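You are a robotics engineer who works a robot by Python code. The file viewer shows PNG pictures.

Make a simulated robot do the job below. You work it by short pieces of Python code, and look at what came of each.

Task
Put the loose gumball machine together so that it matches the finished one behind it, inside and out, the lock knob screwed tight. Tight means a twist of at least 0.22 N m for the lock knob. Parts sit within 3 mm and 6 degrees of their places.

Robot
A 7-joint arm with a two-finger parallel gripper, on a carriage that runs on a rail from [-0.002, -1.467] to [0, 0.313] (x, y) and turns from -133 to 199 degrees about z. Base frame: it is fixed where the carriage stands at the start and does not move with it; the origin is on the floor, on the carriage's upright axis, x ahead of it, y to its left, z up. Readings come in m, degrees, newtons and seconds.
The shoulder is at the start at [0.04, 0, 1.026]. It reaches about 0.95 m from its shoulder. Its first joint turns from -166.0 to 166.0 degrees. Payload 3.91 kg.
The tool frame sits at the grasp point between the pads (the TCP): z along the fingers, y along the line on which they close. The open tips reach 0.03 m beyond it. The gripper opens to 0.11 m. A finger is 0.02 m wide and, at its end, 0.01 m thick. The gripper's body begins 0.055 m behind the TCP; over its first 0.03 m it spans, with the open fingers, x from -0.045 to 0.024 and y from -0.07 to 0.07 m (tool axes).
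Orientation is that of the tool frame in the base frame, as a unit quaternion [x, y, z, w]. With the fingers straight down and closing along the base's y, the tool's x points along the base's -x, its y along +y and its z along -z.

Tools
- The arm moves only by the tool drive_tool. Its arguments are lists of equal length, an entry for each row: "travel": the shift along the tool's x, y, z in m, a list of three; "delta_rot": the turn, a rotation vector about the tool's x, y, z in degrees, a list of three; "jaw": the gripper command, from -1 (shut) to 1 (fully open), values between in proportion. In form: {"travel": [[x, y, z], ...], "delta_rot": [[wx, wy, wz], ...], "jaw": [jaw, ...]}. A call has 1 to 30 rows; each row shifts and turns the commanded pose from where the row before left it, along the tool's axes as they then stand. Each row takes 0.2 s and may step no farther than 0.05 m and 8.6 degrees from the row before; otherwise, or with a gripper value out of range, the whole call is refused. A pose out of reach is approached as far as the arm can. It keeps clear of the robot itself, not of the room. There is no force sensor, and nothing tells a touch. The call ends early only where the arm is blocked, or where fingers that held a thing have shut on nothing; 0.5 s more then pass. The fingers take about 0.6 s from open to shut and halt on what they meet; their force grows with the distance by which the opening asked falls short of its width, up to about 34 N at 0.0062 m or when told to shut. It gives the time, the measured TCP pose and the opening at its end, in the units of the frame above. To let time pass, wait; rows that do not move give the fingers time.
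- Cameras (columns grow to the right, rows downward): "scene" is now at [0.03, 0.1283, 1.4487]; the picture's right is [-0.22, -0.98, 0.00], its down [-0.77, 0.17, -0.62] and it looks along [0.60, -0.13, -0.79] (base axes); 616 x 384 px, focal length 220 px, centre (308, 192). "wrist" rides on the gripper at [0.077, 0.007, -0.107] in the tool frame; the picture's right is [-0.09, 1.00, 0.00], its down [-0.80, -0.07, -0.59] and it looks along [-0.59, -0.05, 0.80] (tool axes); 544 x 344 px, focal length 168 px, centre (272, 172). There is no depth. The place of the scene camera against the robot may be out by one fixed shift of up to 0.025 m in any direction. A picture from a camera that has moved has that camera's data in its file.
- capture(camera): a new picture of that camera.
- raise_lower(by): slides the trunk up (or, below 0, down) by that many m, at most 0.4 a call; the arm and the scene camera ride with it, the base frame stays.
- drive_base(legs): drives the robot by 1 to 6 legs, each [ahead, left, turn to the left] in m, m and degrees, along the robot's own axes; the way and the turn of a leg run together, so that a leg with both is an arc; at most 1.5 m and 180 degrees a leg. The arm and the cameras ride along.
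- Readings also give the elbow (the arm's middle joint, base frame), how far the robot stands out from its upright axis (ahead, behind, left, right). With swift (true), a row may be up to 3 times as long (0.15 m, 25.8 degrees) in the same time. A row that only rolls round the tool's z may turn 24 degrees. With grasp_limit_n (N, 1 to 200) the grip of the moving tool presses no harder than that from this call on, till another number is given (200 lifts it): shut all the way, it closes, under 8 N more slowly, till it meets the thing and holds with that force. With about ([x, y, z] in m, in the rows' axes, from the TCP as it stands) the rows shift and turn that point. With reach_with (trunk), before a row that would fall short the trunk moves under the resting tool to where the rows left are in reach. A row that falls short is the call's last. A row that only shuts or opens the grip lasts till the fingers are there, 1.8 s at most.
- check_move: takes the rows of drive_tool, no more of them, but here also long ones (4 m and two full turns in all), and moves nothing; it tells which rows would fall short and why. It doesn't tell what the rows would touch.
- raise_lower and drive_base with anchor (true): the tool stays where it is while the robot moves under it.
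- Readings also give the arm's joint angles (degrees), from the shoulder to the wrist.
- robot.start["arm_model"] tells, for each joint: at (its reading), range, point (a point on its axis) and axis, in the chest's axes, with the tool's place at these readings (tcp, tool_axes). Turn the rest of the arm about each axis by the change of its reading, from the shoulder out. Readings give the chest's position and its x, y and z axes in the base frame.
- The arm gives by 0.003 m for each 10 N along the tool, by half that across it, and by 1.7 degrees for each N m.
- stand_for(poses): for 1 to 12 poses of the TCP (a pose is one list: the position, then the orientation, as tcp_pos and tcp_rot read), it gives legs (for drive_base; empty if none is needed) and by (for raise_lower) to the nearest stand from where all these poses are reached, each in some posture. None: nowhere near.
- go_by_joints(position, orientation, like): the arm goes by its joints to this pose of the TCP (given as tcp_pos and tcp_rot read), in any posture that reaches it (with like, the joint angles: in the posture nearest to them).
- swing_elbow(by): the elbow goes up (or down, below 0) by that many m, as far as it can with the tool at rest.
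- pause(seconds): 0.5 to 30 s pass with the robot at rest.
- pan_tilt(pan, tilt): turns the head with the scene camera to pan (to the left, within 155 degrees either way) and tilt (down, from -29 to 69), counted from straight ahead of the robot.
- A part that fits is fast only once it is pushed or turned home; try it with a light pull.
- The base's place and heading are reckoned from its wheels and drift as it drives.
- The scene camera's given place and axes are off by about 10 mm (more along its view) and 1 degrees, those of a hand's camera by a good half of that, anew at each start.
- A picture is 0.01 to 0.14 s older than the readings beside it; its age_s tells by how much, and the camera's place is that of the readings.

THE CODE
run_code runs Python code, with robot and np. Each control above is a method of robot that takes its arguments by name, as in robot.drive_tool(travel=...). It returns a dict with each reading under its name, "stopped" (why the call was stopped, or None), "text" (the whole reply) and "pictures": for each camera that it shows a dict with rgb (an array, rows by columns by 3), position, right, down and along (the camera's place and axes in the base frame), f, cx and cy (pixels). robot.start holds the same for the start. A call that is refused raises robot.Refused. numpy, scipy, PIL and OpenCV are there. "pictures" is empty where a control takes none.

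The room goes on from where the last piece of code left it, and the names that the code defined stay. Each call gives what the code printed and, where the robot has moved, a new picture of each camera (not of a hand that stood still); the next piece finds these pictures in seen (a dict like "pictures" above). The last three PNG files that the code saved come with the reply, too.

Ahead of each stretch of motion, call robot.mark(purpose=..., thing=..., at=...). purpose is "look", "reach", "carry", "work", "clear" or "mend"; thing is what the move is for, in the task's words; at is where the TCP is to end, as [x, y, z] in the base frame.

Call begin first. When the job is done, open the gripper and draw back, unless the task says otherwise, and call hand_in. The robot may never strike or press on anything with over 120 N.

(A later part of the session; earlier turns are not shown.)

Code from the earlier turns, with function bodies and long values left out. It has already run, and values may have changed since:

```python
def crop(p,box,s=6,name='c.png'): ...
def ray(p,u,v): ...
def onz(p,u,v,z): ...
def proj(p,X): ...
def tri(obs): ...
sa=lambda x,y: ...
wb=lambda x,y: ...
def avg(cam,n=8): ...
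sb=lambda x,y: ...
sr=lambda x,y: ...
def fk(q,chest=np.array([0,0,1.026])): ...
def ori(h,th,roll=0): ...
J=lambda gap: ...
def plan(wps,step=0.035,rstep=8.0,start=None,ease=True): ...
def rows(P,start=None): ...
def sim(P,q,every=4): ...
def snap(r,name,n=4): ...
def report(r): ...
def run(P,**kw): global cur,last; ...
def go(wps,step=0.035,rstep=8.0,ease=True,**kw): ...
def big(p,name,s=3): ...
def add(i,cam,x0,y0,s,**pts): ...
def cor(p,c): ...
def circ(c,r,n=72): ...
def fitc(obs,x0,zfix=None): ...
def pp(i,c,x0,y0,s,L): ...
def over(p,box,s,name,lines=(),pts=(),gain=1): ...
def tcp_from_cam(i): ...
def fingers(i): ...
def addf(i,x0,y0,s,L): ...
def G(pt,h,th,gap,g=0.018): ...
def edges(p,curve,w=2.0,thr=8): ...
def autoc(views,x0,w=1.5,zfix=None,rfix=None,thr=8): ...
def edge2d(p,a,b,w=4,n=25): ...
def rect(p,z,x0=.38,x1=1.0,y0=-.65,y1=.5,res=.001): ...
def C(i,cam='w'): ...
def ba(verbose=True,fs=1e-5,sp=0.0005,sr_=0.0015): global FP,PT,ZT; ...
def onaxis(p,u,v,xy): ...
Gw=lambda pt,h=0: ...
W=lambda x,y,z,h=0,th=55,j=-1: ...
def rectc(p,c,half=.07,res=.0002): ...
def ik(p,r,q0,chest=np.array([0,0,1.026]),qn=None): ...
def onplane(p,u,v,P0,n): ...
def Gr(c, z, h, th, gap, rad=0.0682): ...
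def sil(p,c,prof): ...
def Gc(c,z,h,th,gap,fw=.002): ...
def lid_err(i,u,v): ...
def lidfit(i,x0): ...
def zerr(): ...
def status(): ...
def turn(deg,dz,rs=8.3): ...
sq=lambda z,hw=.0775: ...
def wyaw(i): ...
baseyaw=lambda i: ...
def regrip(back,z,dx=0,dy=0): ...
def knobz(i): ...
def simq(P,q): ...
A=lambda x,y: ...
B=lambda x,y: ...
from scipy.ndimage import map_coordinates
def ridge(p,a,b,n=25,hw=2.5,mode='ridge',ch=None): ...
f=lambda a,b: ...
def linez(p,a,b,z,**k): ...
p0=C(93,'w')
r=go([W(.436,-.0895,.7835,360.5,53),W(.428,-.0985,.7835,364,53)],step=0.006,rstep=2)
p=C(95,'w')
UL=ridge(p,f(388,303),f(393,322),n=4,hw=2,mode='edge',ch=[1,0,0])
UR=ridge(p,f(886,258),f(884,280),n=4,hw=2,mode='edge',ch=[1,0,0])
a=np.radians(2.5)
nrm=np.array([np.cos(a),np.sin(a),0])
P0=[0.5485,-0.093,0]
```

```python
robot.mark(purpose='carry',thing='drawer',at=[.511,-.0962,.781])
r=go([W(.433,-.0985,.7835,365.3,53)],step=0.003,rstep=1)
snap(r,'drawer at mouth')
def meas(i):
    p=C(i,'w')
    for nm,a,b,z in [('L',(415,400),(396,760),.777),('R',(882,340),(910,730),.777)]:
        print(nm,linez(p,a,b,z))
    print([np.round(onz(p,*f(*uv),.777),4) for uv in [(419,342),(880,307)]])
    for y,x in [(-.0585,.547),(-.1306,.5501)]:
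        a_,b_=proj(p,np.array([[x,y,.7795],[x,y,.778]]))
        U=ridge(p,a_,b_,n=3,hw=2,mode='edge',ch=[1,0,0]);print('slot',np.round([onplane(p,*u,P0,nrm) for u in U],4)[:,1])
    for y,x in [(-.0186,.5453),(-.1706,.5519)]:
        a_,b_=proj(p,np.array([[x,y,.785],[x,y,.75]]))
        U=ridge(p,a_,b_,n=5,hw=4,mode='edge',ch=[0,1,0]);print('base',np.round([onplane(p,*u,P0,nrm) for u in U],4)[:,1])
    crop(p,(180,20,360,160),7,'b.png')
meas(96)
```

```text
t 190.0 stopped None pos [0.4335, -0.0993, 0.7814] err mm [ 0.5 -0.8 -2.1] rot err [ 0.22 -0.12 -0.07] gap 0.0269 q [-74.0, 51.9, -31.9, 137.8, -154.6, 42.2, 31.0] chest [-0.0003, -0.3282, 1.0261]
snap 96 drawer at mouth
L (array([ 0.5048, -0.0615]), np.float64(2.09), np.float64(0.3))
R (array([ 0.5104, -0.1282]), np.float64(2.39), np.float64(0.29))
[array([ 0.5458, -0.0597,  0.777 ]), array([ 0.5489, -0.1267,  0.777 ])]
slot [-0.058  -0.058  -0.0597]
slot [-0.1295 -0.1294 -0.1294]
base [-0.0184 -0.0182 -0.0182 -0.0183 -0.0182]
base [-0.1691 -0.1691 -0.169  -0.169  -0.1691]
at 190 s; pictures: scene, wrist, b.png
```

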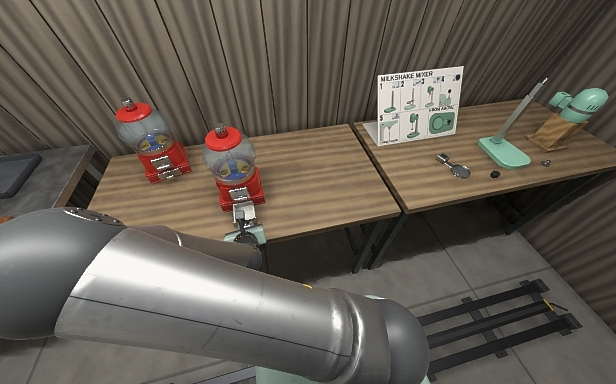

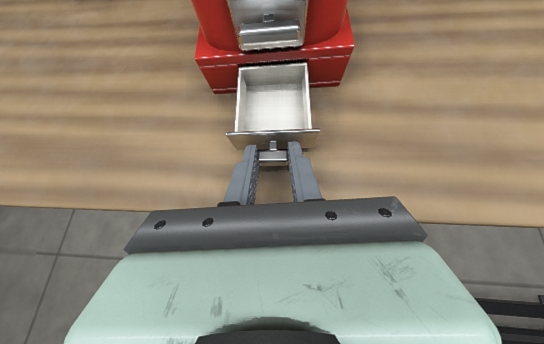

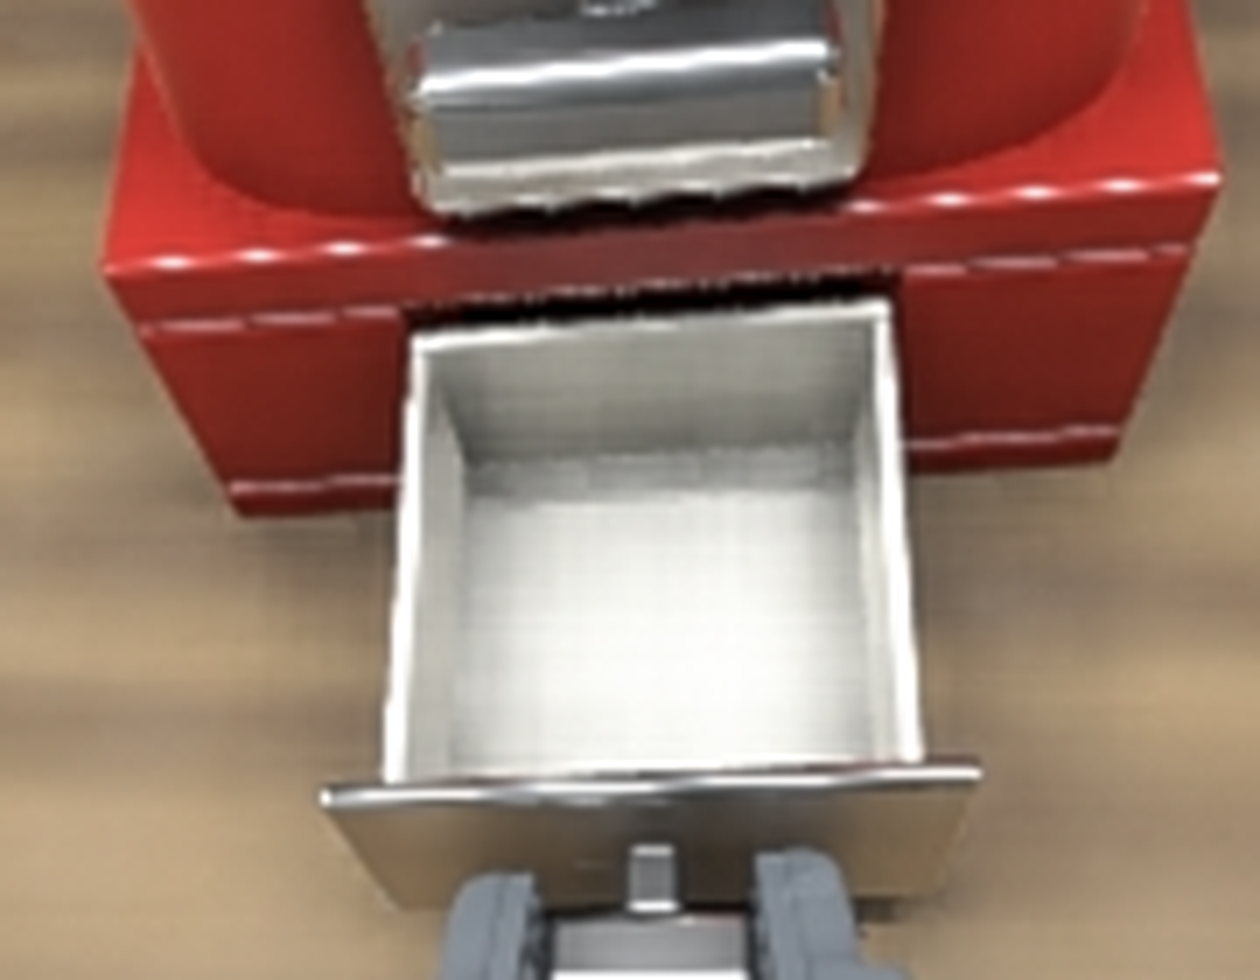

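```python
r=go([W(.445,-.0980,.784,365.4,53)],step=0.004)
snap(r,'drawer in 1cm')
meas(97)
```

```text
t 191.3 stopped None pos [0.447, -0.0978, 0.7832] err mm [ 2.   0.2 -0.8] rot err [0.11 0.08 0.29] gap 0.0269 q [-72.0, 51.8, -32.0, 136.4, -156.7, 41.7, 30.5] chest [-0.0001, -0.3284, 1.0262]
snap 97 drawer in 1cm
L (array([ 0.5181, -0.0599]), np.float64(2.55), np.float64(0.3))
R (array([ 0.5244, -0.1272]), np.float64(2.96), np.float64(0.27))
[array([ 0.5594, -0.0577,  0.777 ]), array([ 0.5633, -0.1254,  0.777 ])]
slot [-0.0605 -0.0574 -0.0572]
slot [-0.1292 -0.1293 -0.1294]
base [-0.0175 -0.0175 -0.0175 -0.0175 -0.0172]
base [-0.1685 -0.1684 -0.1684 -0.1685 -0.1686]
at 191 s; pictures: scene, wrist, b.png
```

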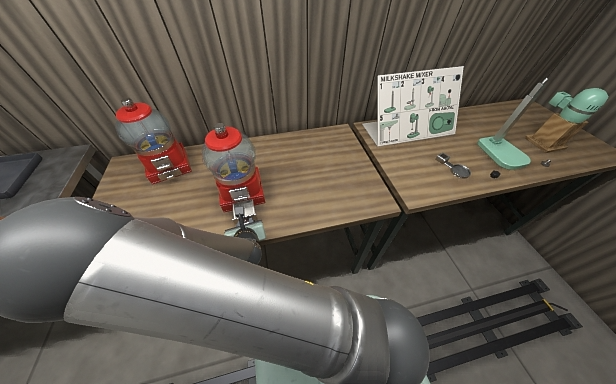

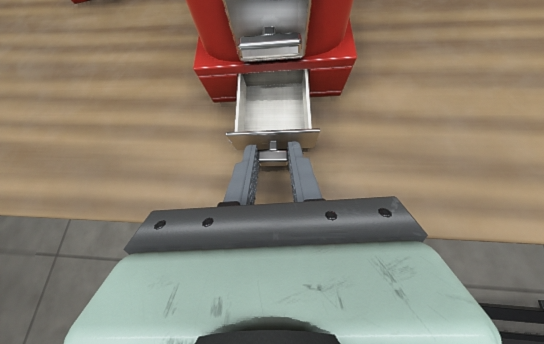

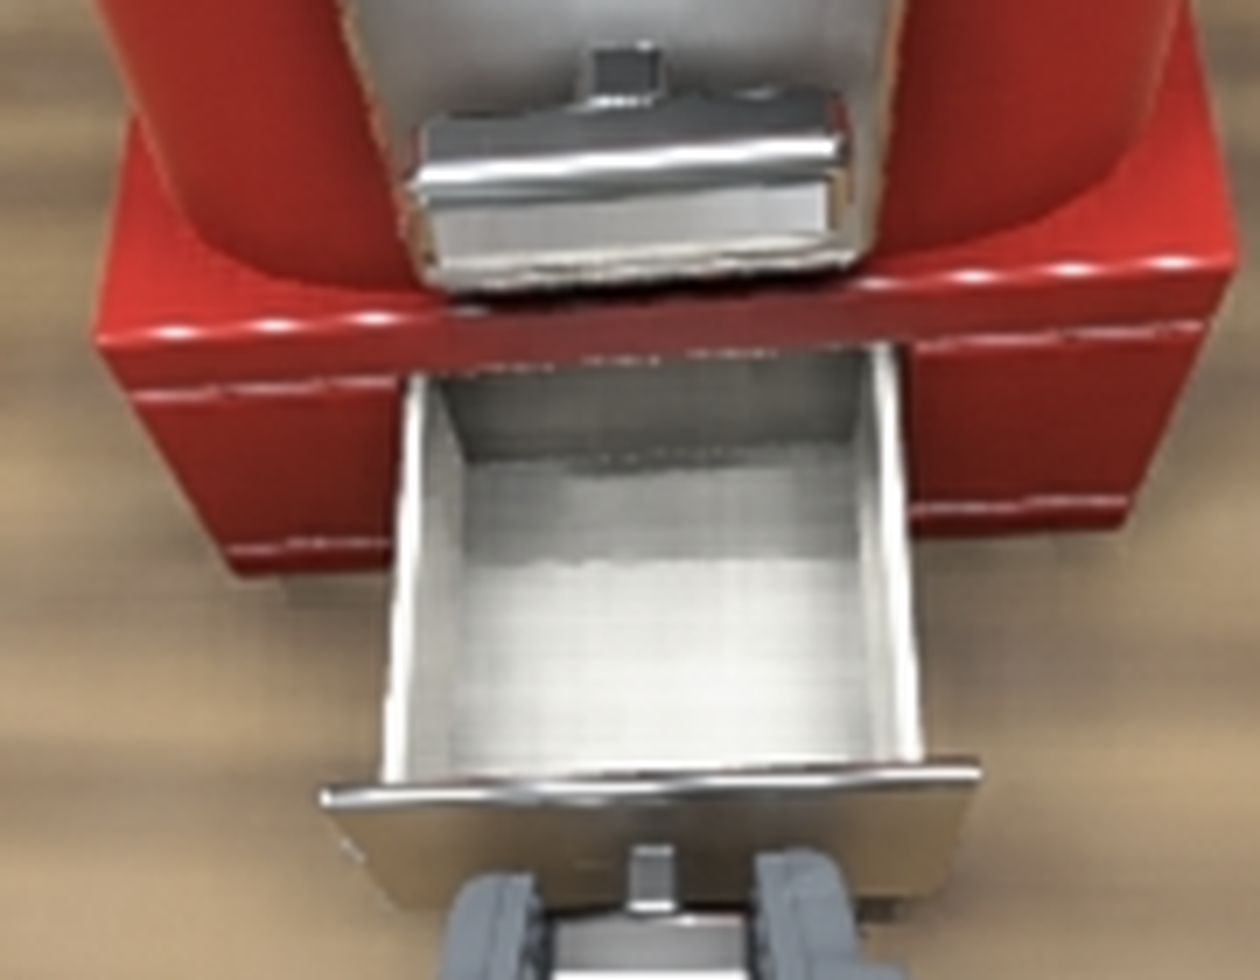

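```python
r=go([W(.503,-.0961,.7825,365.3,53)],step=0.010)
snap(r,'drawer nearly home')
p=C(98,'w')
crop(p,(160,40,390,190),6,'b.png')
for y,x in [(-.0186,.5453),(-.1706,.5519)]:
    a_,b_=proj(p,np.array([[x,y,.785],[x,y,.75]]))
    U=ridge(p,a_,b_,n=5,hw=4,mode='edge',ch=[0,1,0]);print('base',np.round([onplane(p,*u,P0,nrm) for u in U],4)[:,1])
```

```text
t 193.2 stopped None pos [0.5043, -0.0969, 0.7813] err mm [ 1.3 -0.8 -1.2] rot err [0.11 0.08 0.39] gap 0.0269 q [-61.3, 51.2, -28.0, 128.6, -158.8, 39.0, 23.7] chest [0.0006, -0.3279, 1.0246]
snap 98 drawer nearly home
base [-0.0194 -0.0191 -0.019  -0.019  -0.019 ]
base [-0.1676 -0.1679 -0.1679 -0.1678 -0.1679]
at 193 s; pictures: scene, wrist, b.png
```

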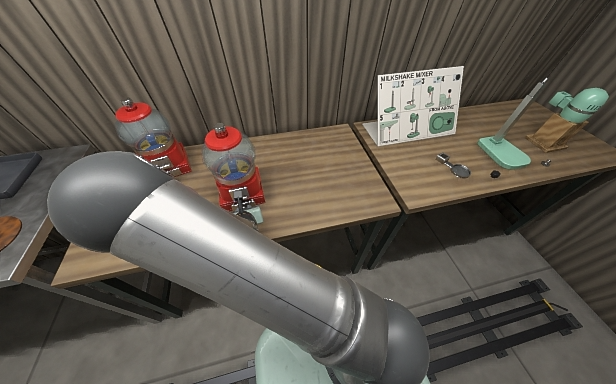

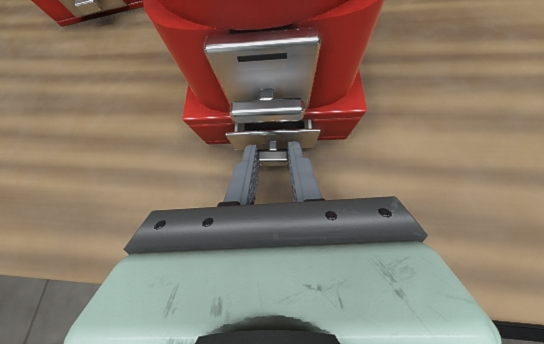

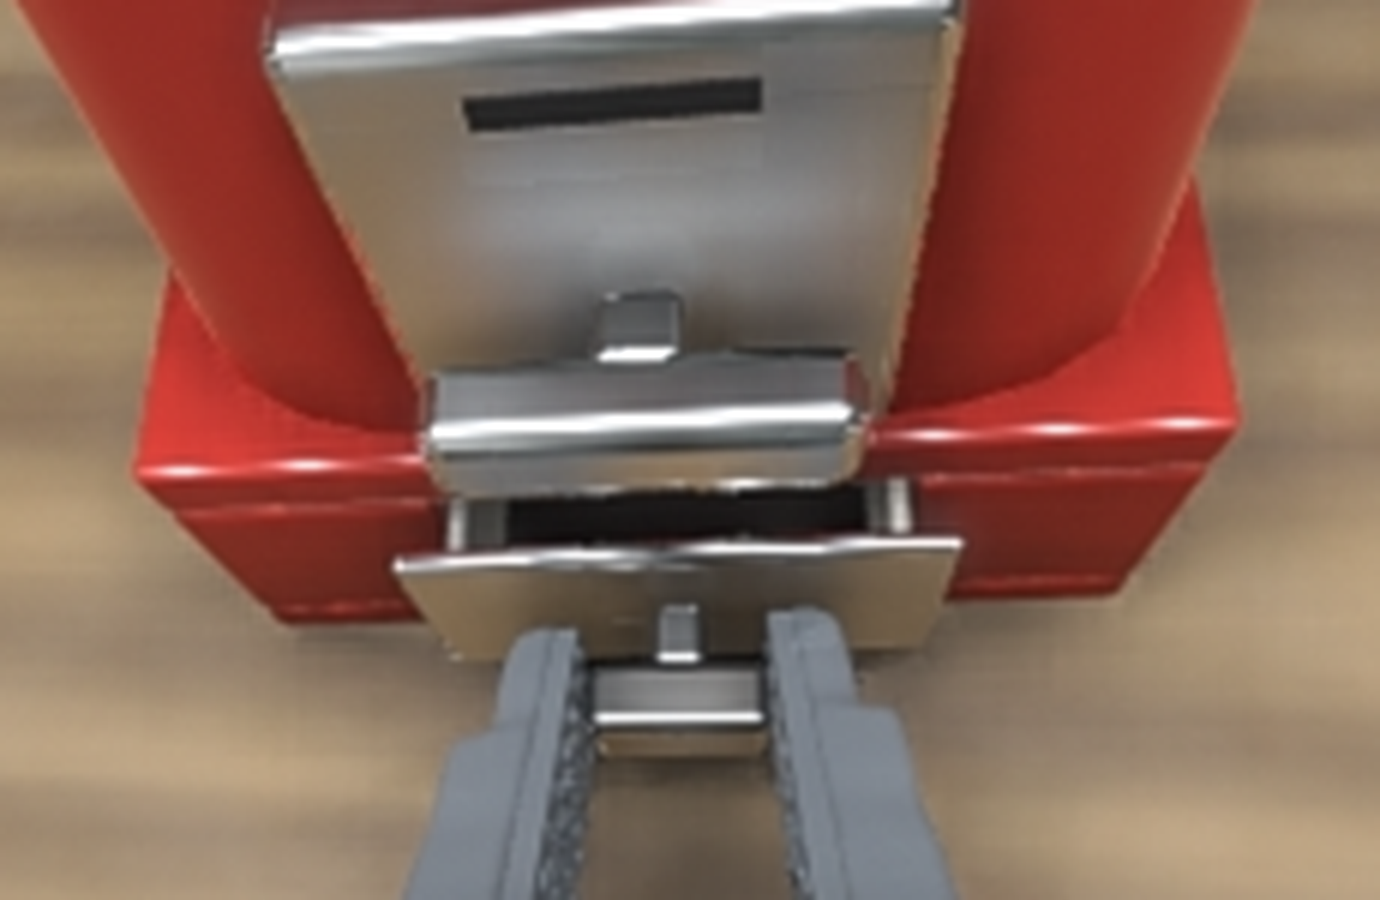

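```python
g=lambda a,b:(160+a/6,40+b/6)
def lz(p,a,b,z,**k):
    U=ridge(p,g(*a),g(*b),**k);X=np.array([onz(p,*u,z) for u in U]);return np.round(X.mean(0),4), round(1000*float((X.mean(0)-P0)@nrm),1)
print('topL',lz(p,(150,472),(410,459),.789),'topR',lz(p,(890,437),(1225,422),.789))
print('botL',lz(p,(295,625),(410,620),.7415,mode='edge',ch=[0,1,0]),'botR',lz(p,(960,600),(1105,594),.7415,mode='edge',ch=[0,1,0]))
for z in (.779,.781,.783): print(z,'plate',lz(p,(410,566),(950,543),z))
print('plate bottom',[ (np.round(onz(p,*g(*uv),.7495),4)) for uv in [(452,660),(915,648)]])
```

```text
topL (array([ 0.5499, -0.0376,  0.789 ]), 3.8) topR (array([ 0.555 , -0.1465,  0.789 ]), 4.1)
botL (array([ 0.5479, -0.03  ,  0.7415]), 2.2) botR (array([ 0.5538, -0.1555,  0.7415]), 2.6)
0.779 plate (array([ 0.5418, -0.0948,  0.779 ]), -6.8)
0.781 plate (array([ 0.5407, -0.095 ,  0.781 ]), -7.9)
0.783 plate (array([ 0.5395, -0.0951,  0.783 ]), -9.0)
plate bottom [array([ 0.5373, -0.0528,  0.7495]), array([ 0.5404, -0.1333,  0.7495])]
at 193 s; pictures: none, as the robot has not moved
```

```python
robot.mark(purpose='work',thing='drawer',at=[.512,-.096,.7805])
r=go([W(.5135,-.0956,.7815,365.3,53)],step=0.004)
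snap(r,'drawer home')
p=C(99,'w')
crop(p,(160,40,390,190),6,'b.png')
```

```text
t 194.3 stopped None pos [0.5135, -0.0951, 0.7816] err mm [0.  0.5 0.1] rot err [0.15 0.18 0.55] gap 0.0269 q [-59.1, 51.3, -26.6, 127.1, -158.8, 38.8, 22.2] chest [0.0002, -0.3288, 1.0276]
snap 99 drawer home
at 194 s; pictures: scene, wrist, b.png
```

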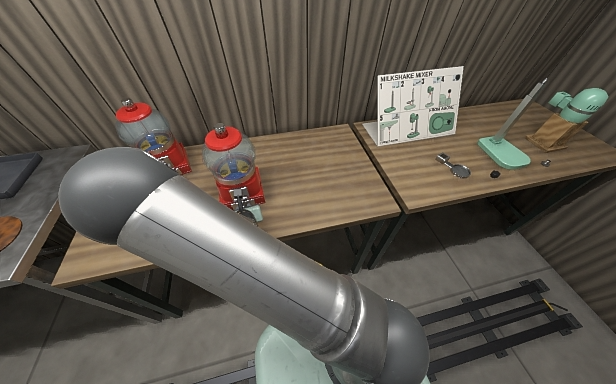

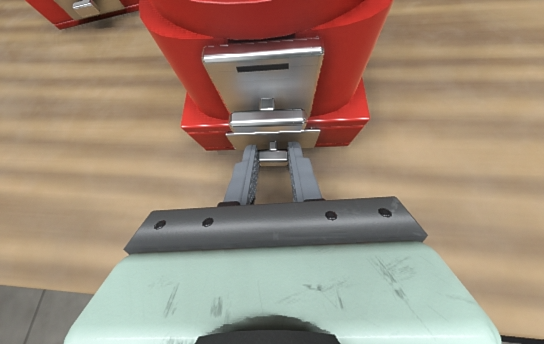

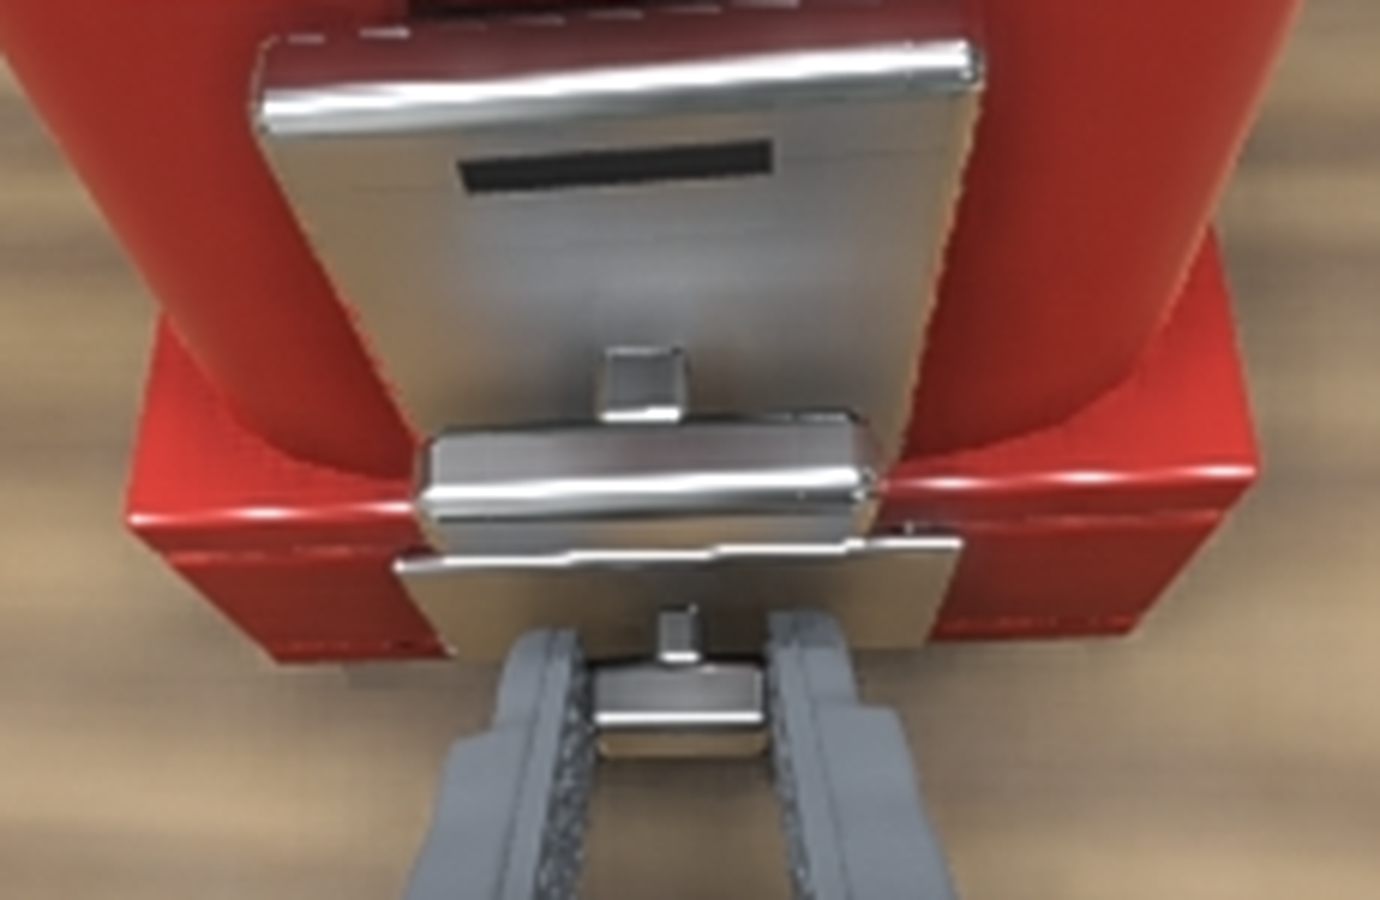

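```python
r=go([W(.516,-.0956,.781,365.5,53)],step=0.002)
snap(r,'drawer pressed')
p=C(100,'w')
crop(p,(160,40,390,190),6,'b.png')
```

```text
t 195.0 stopped None pos [0.5136, -0.0951, 0.7818] err mm [-2.4  0.5  0.8] rot err [0.14 0.49 0.09] gap 0.0269 q [-58.9, 51.1, -26.5, 127.0, -159.0, 38.4, 22.1] chest [-0.0001, -0.3285, 1.0275]
snap 100 drawer pressed
at 195 s; pictures: scene, wrist, b.png
```

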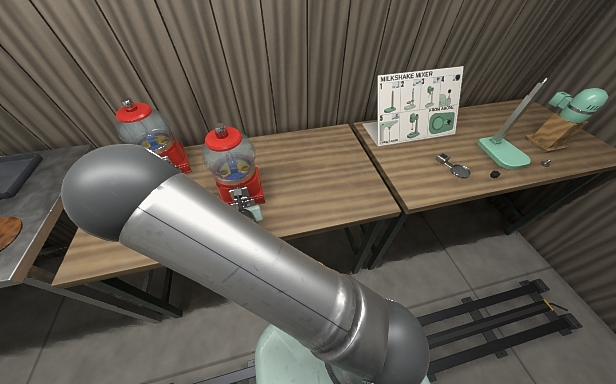

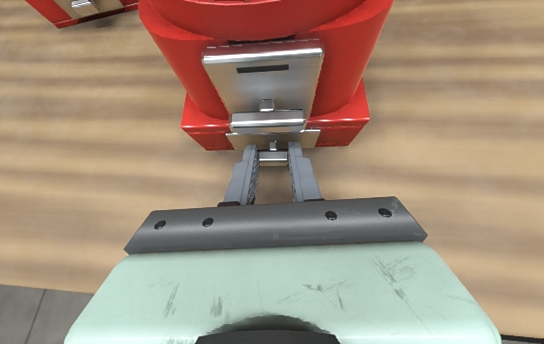

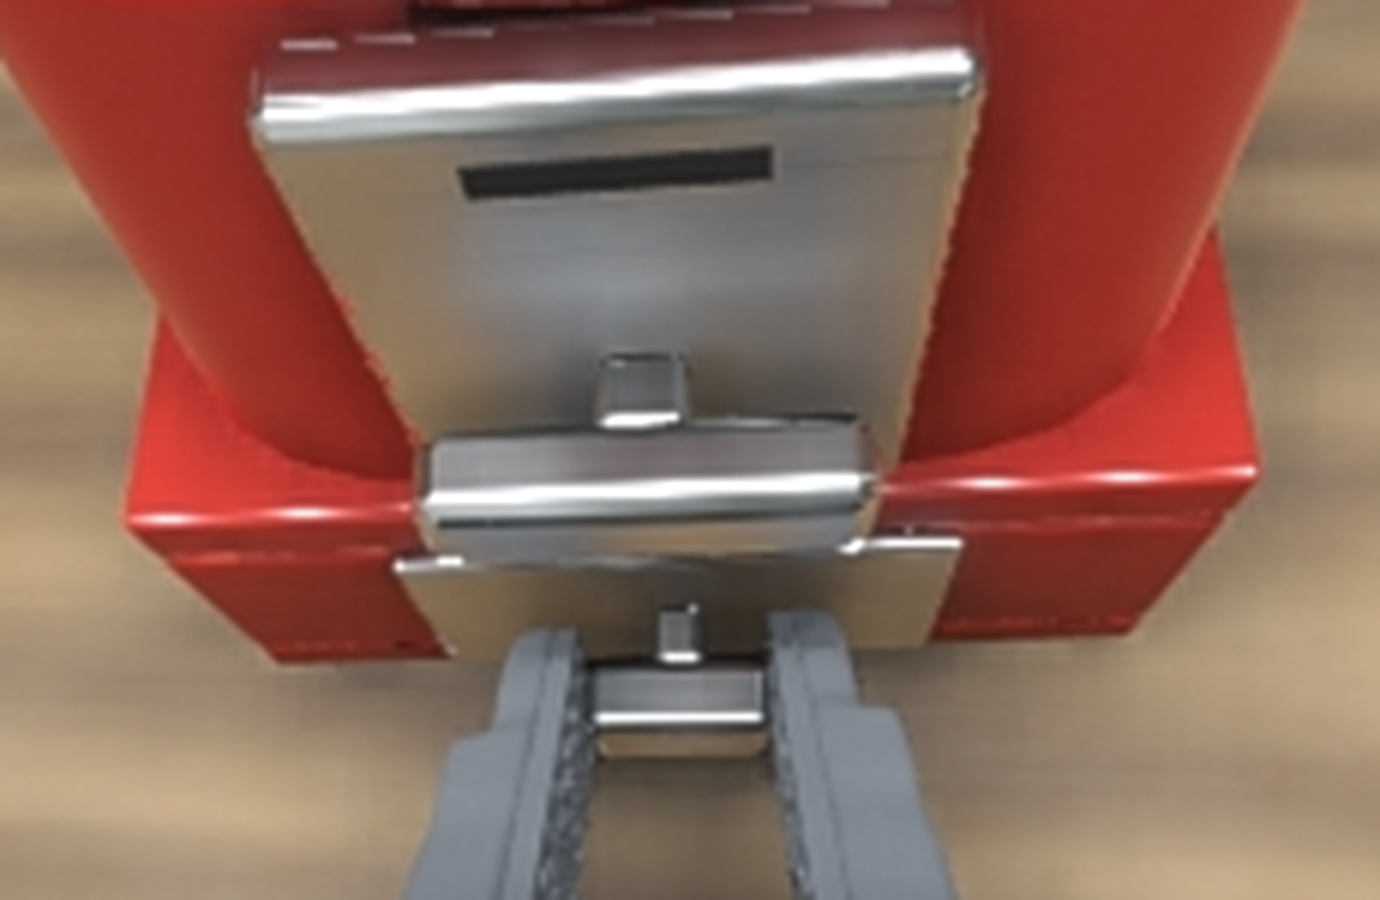

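```python
r=go([W(.5103,-.0958,.781,365.5,53)],step=0.003)
snap(r,'drawer light pull')
p=C(101,'w')
crop(p,(160,40,390,190),6,'b.png')
```

```text
t 195.9 stopped None pos [0.5109, -0.0965, 0.7797] err mm [ 0.6 -0.7 -1.3] rot err [ 0.12 -0.28  0.19] gap 0.0269 q [-59.4, 51.4, -26.5, 127.6, -158.2, 39.6, 22.0] chest [0.0004, -0.3285, 1.0275]
snap 101 drawer light pull
at 196 s; pictures: scene, wrist, b.png
```

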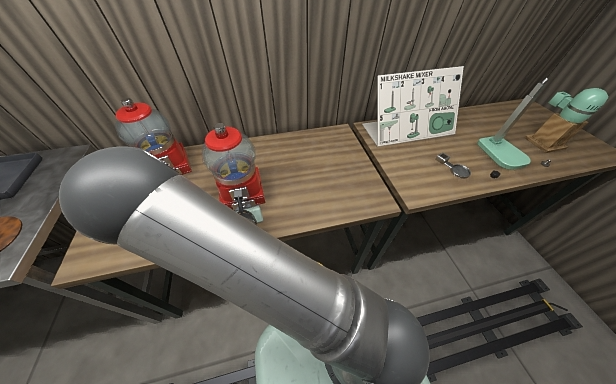

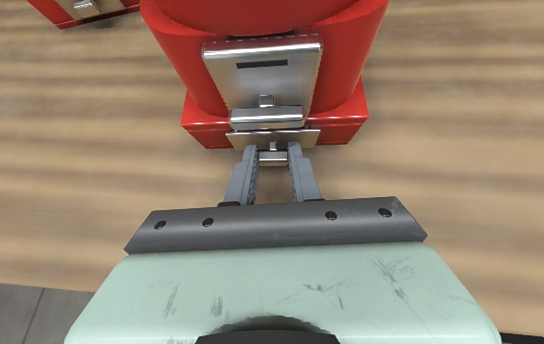

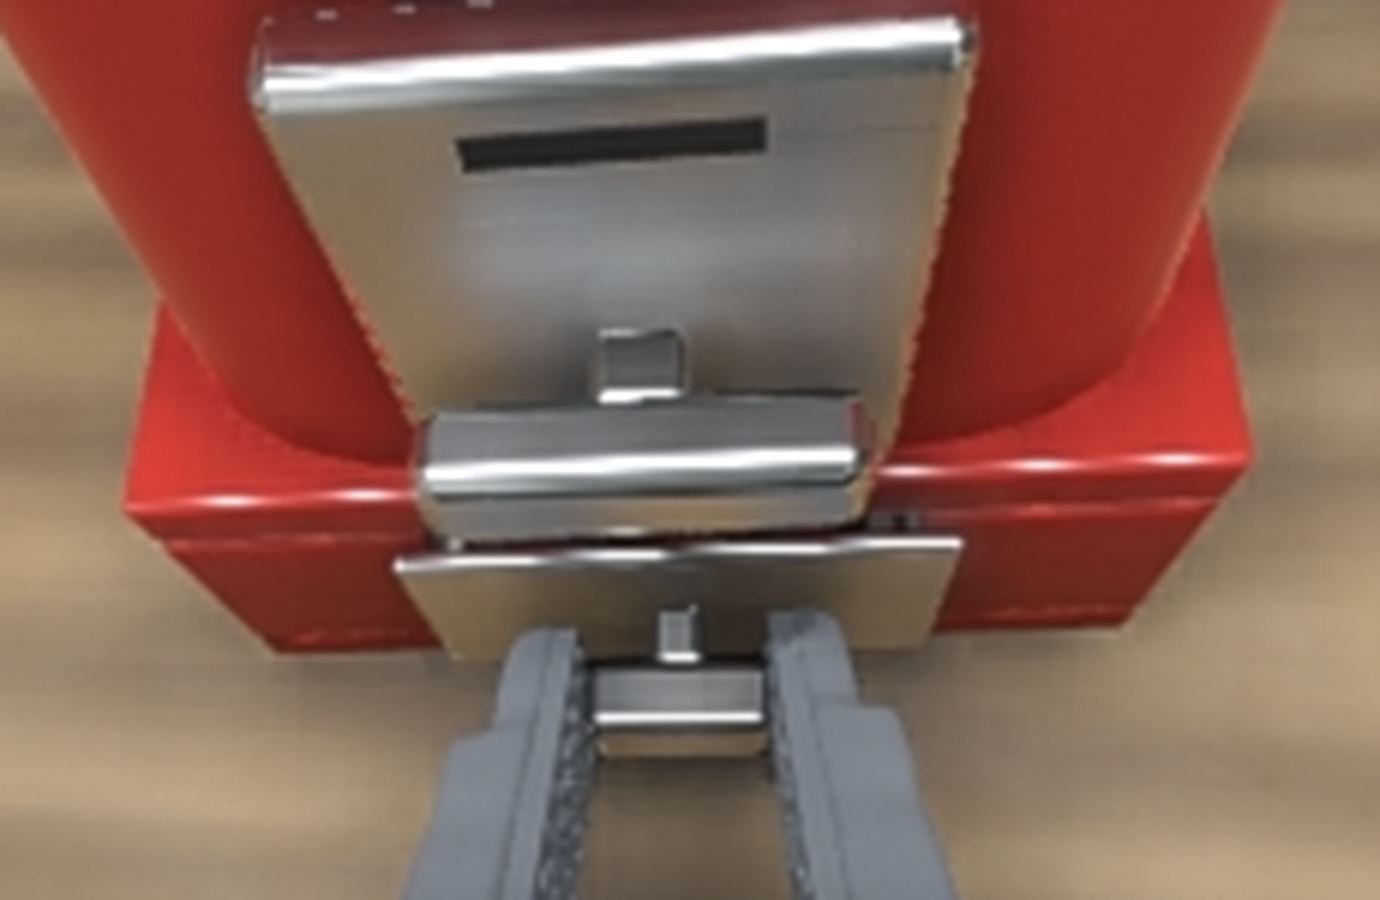

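```python
r=go([W(.5195,-.0956,.7795,365.8,53)],step=0.003)
snap(r,'drawer pressed firm')
p=C(102,'w')
crop(p,(160,40,390,190),6,'b.png')
```

```text
t 197.0 stopped None pos [0.5136, -0.0957, 0.781] err mm [-5.9 -0.1  1.5] rot err [ 0.3   0.19 -0.  ] gap 0.0269 q [-58.7, 51.2, -26.2, 127.0, -158.7, 38.8, 21.9] chest [-0.0018, -0.3288, 1.0254]
snap 102 drawer pressed firm
at 197 s; pictures: scene, wrist, b.png
```

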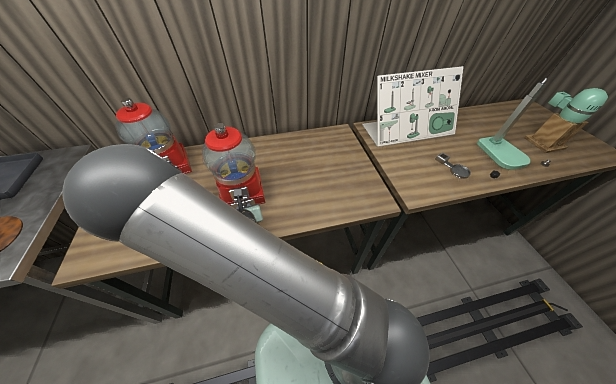

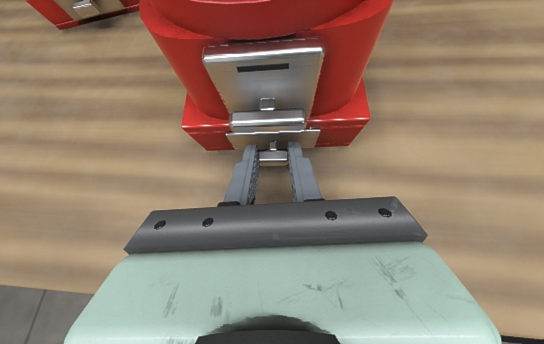

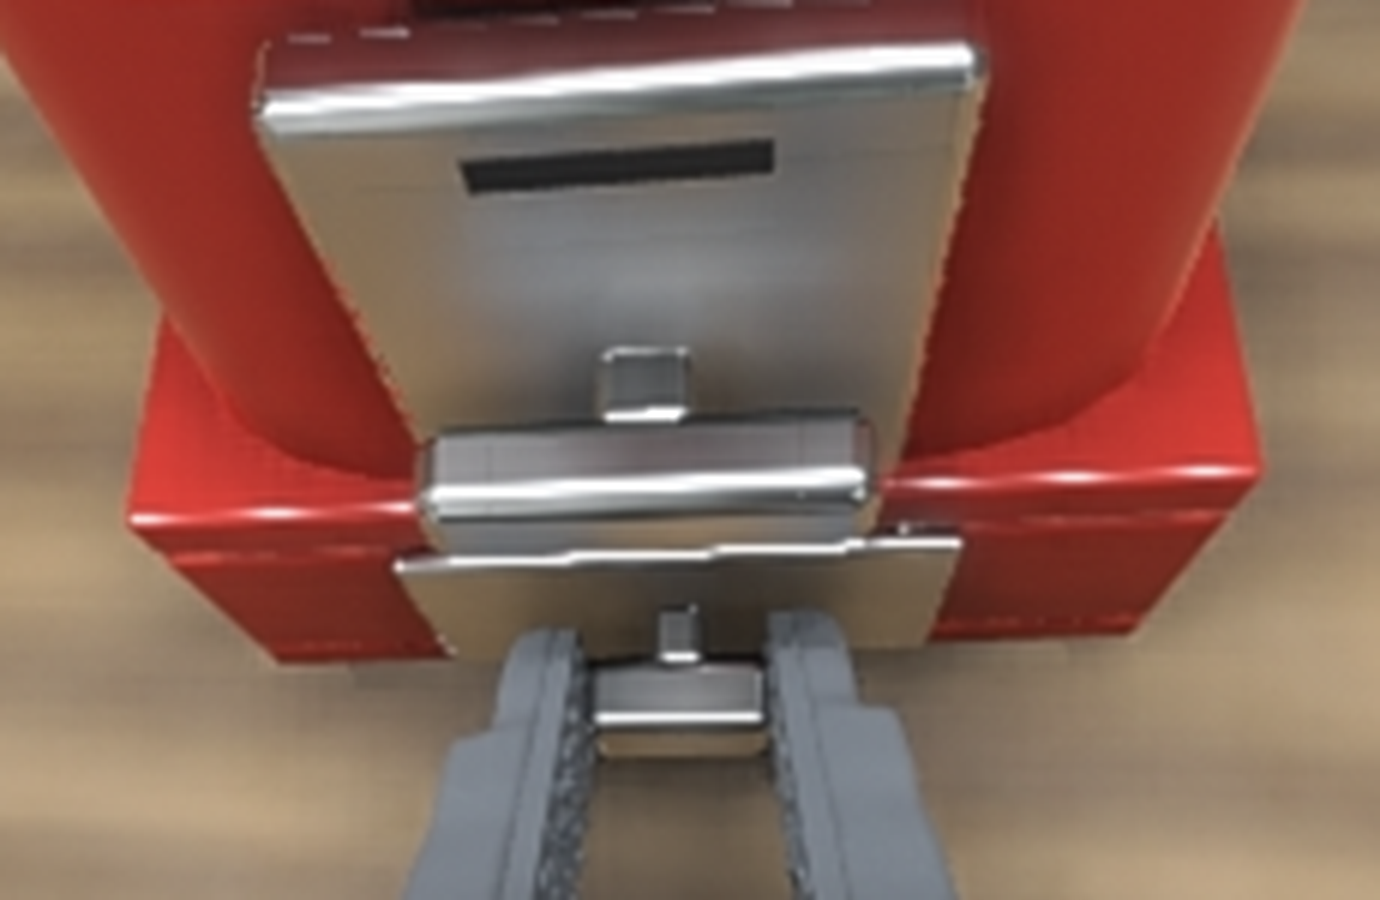

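```python
j=J(.055)
P1=np.array([W(.515,-.0956,.780,365.6,53,-1),W(.5145,-.0956,.780,365.6,53,j)])
P2=plan([W(.485,-.097,.789,365.6,53,j),W(.41,-.10,.87,365.6,66,j)],step=0.025,start=P1[-1])
print(robot.check_move(**rows(np.r_[P1,P2]))['text'])
robot.mark(purpose='clear',thing='drawer',at=[.41,-.10,.87])
P1[1,:3]=P1[0,:3]=[.5147,-.0956,.780]
r=run(P1)
if r['finger_gap']>0.045:
    r=run(P2)
snap(r,'drawn back')
crop(C(103,'w'),(0,0,544,344),2,'a.png')
crop(C(103,'s'),(90,80,300,240),6,'b.png')
```

```text
every row is in reach
t 197.7 stopped None pos [0.5149, -0.0945, 0.7805] err mm [0.2 1.1 0.5] rot err [ 0.18 -0.43 -0.01] gap 0.055 q [-58.8, 51.6, -26.3, 126.8, -158.2, 39.2, 21.7] chest [0.0002, -0.3289, 1.0255]
t 199.6 stopped None pos [0.411, -0.102, 0.8698] err mm [ 1.  -2.  -0.2] rot err [-0.03  0.02  0.12] gap 0.055 q [-77.2, 40.2, -30.1, 146.2, -141.6, 54.7, 17.6] chest [0.0004, -0.3289, 1.025]
snap 103 drawn back
at 200 s; pictures: scene, wrist, a.png, b.png
```

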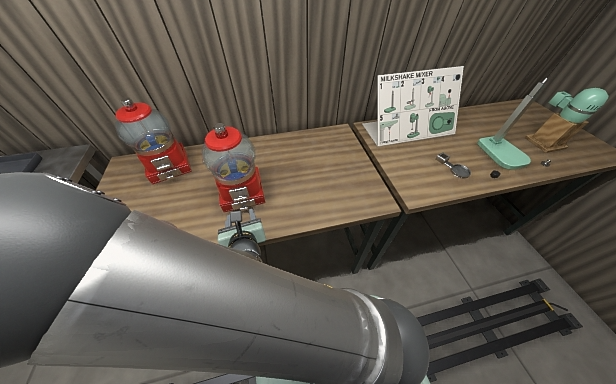

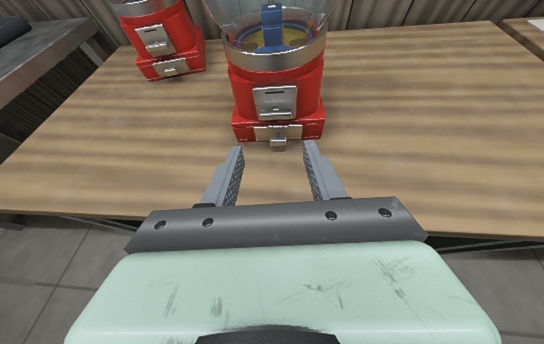

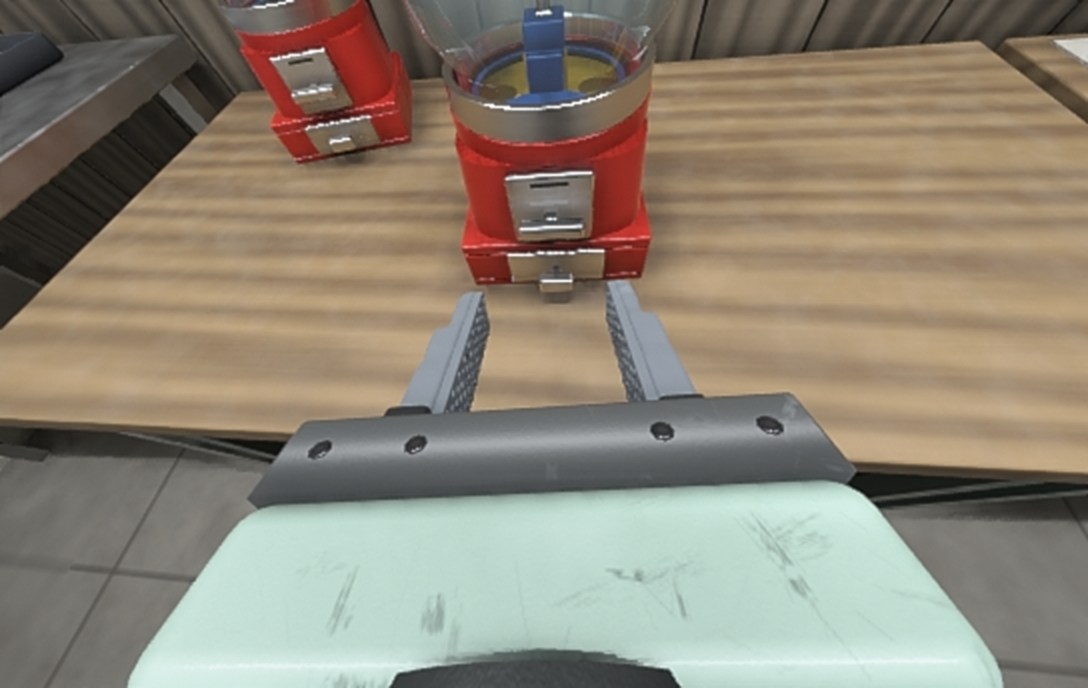

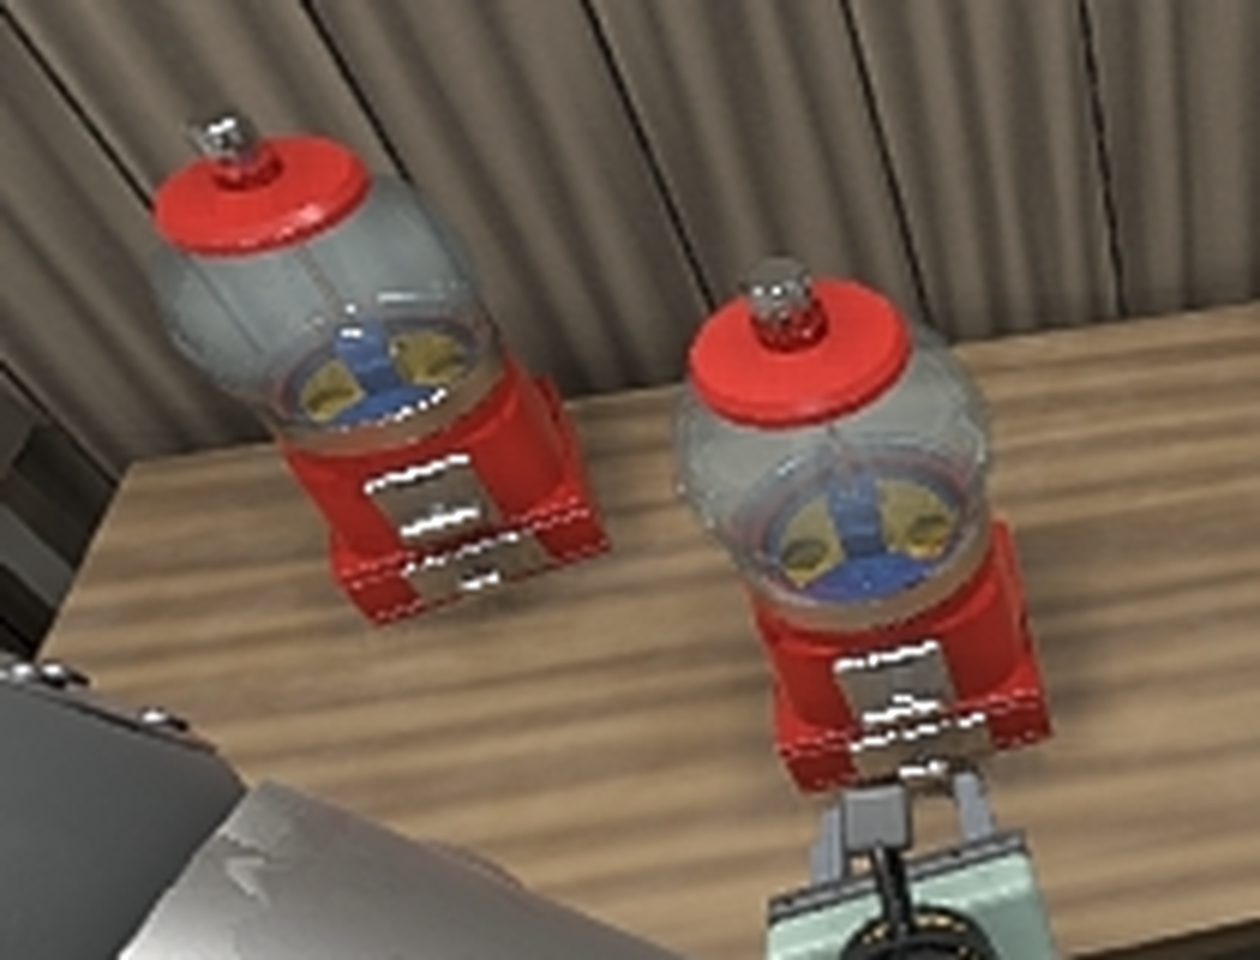

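```python
p=C(103,'w')
crop(p,(222,100,334,160),12,'a.png')
crop(p,(125,40,215,90),14,'b.png')
crop(p,(195,0,350,100),8,'c.png')
```

```text
at 200 s; pictures: a.png, b.png, c.png
```

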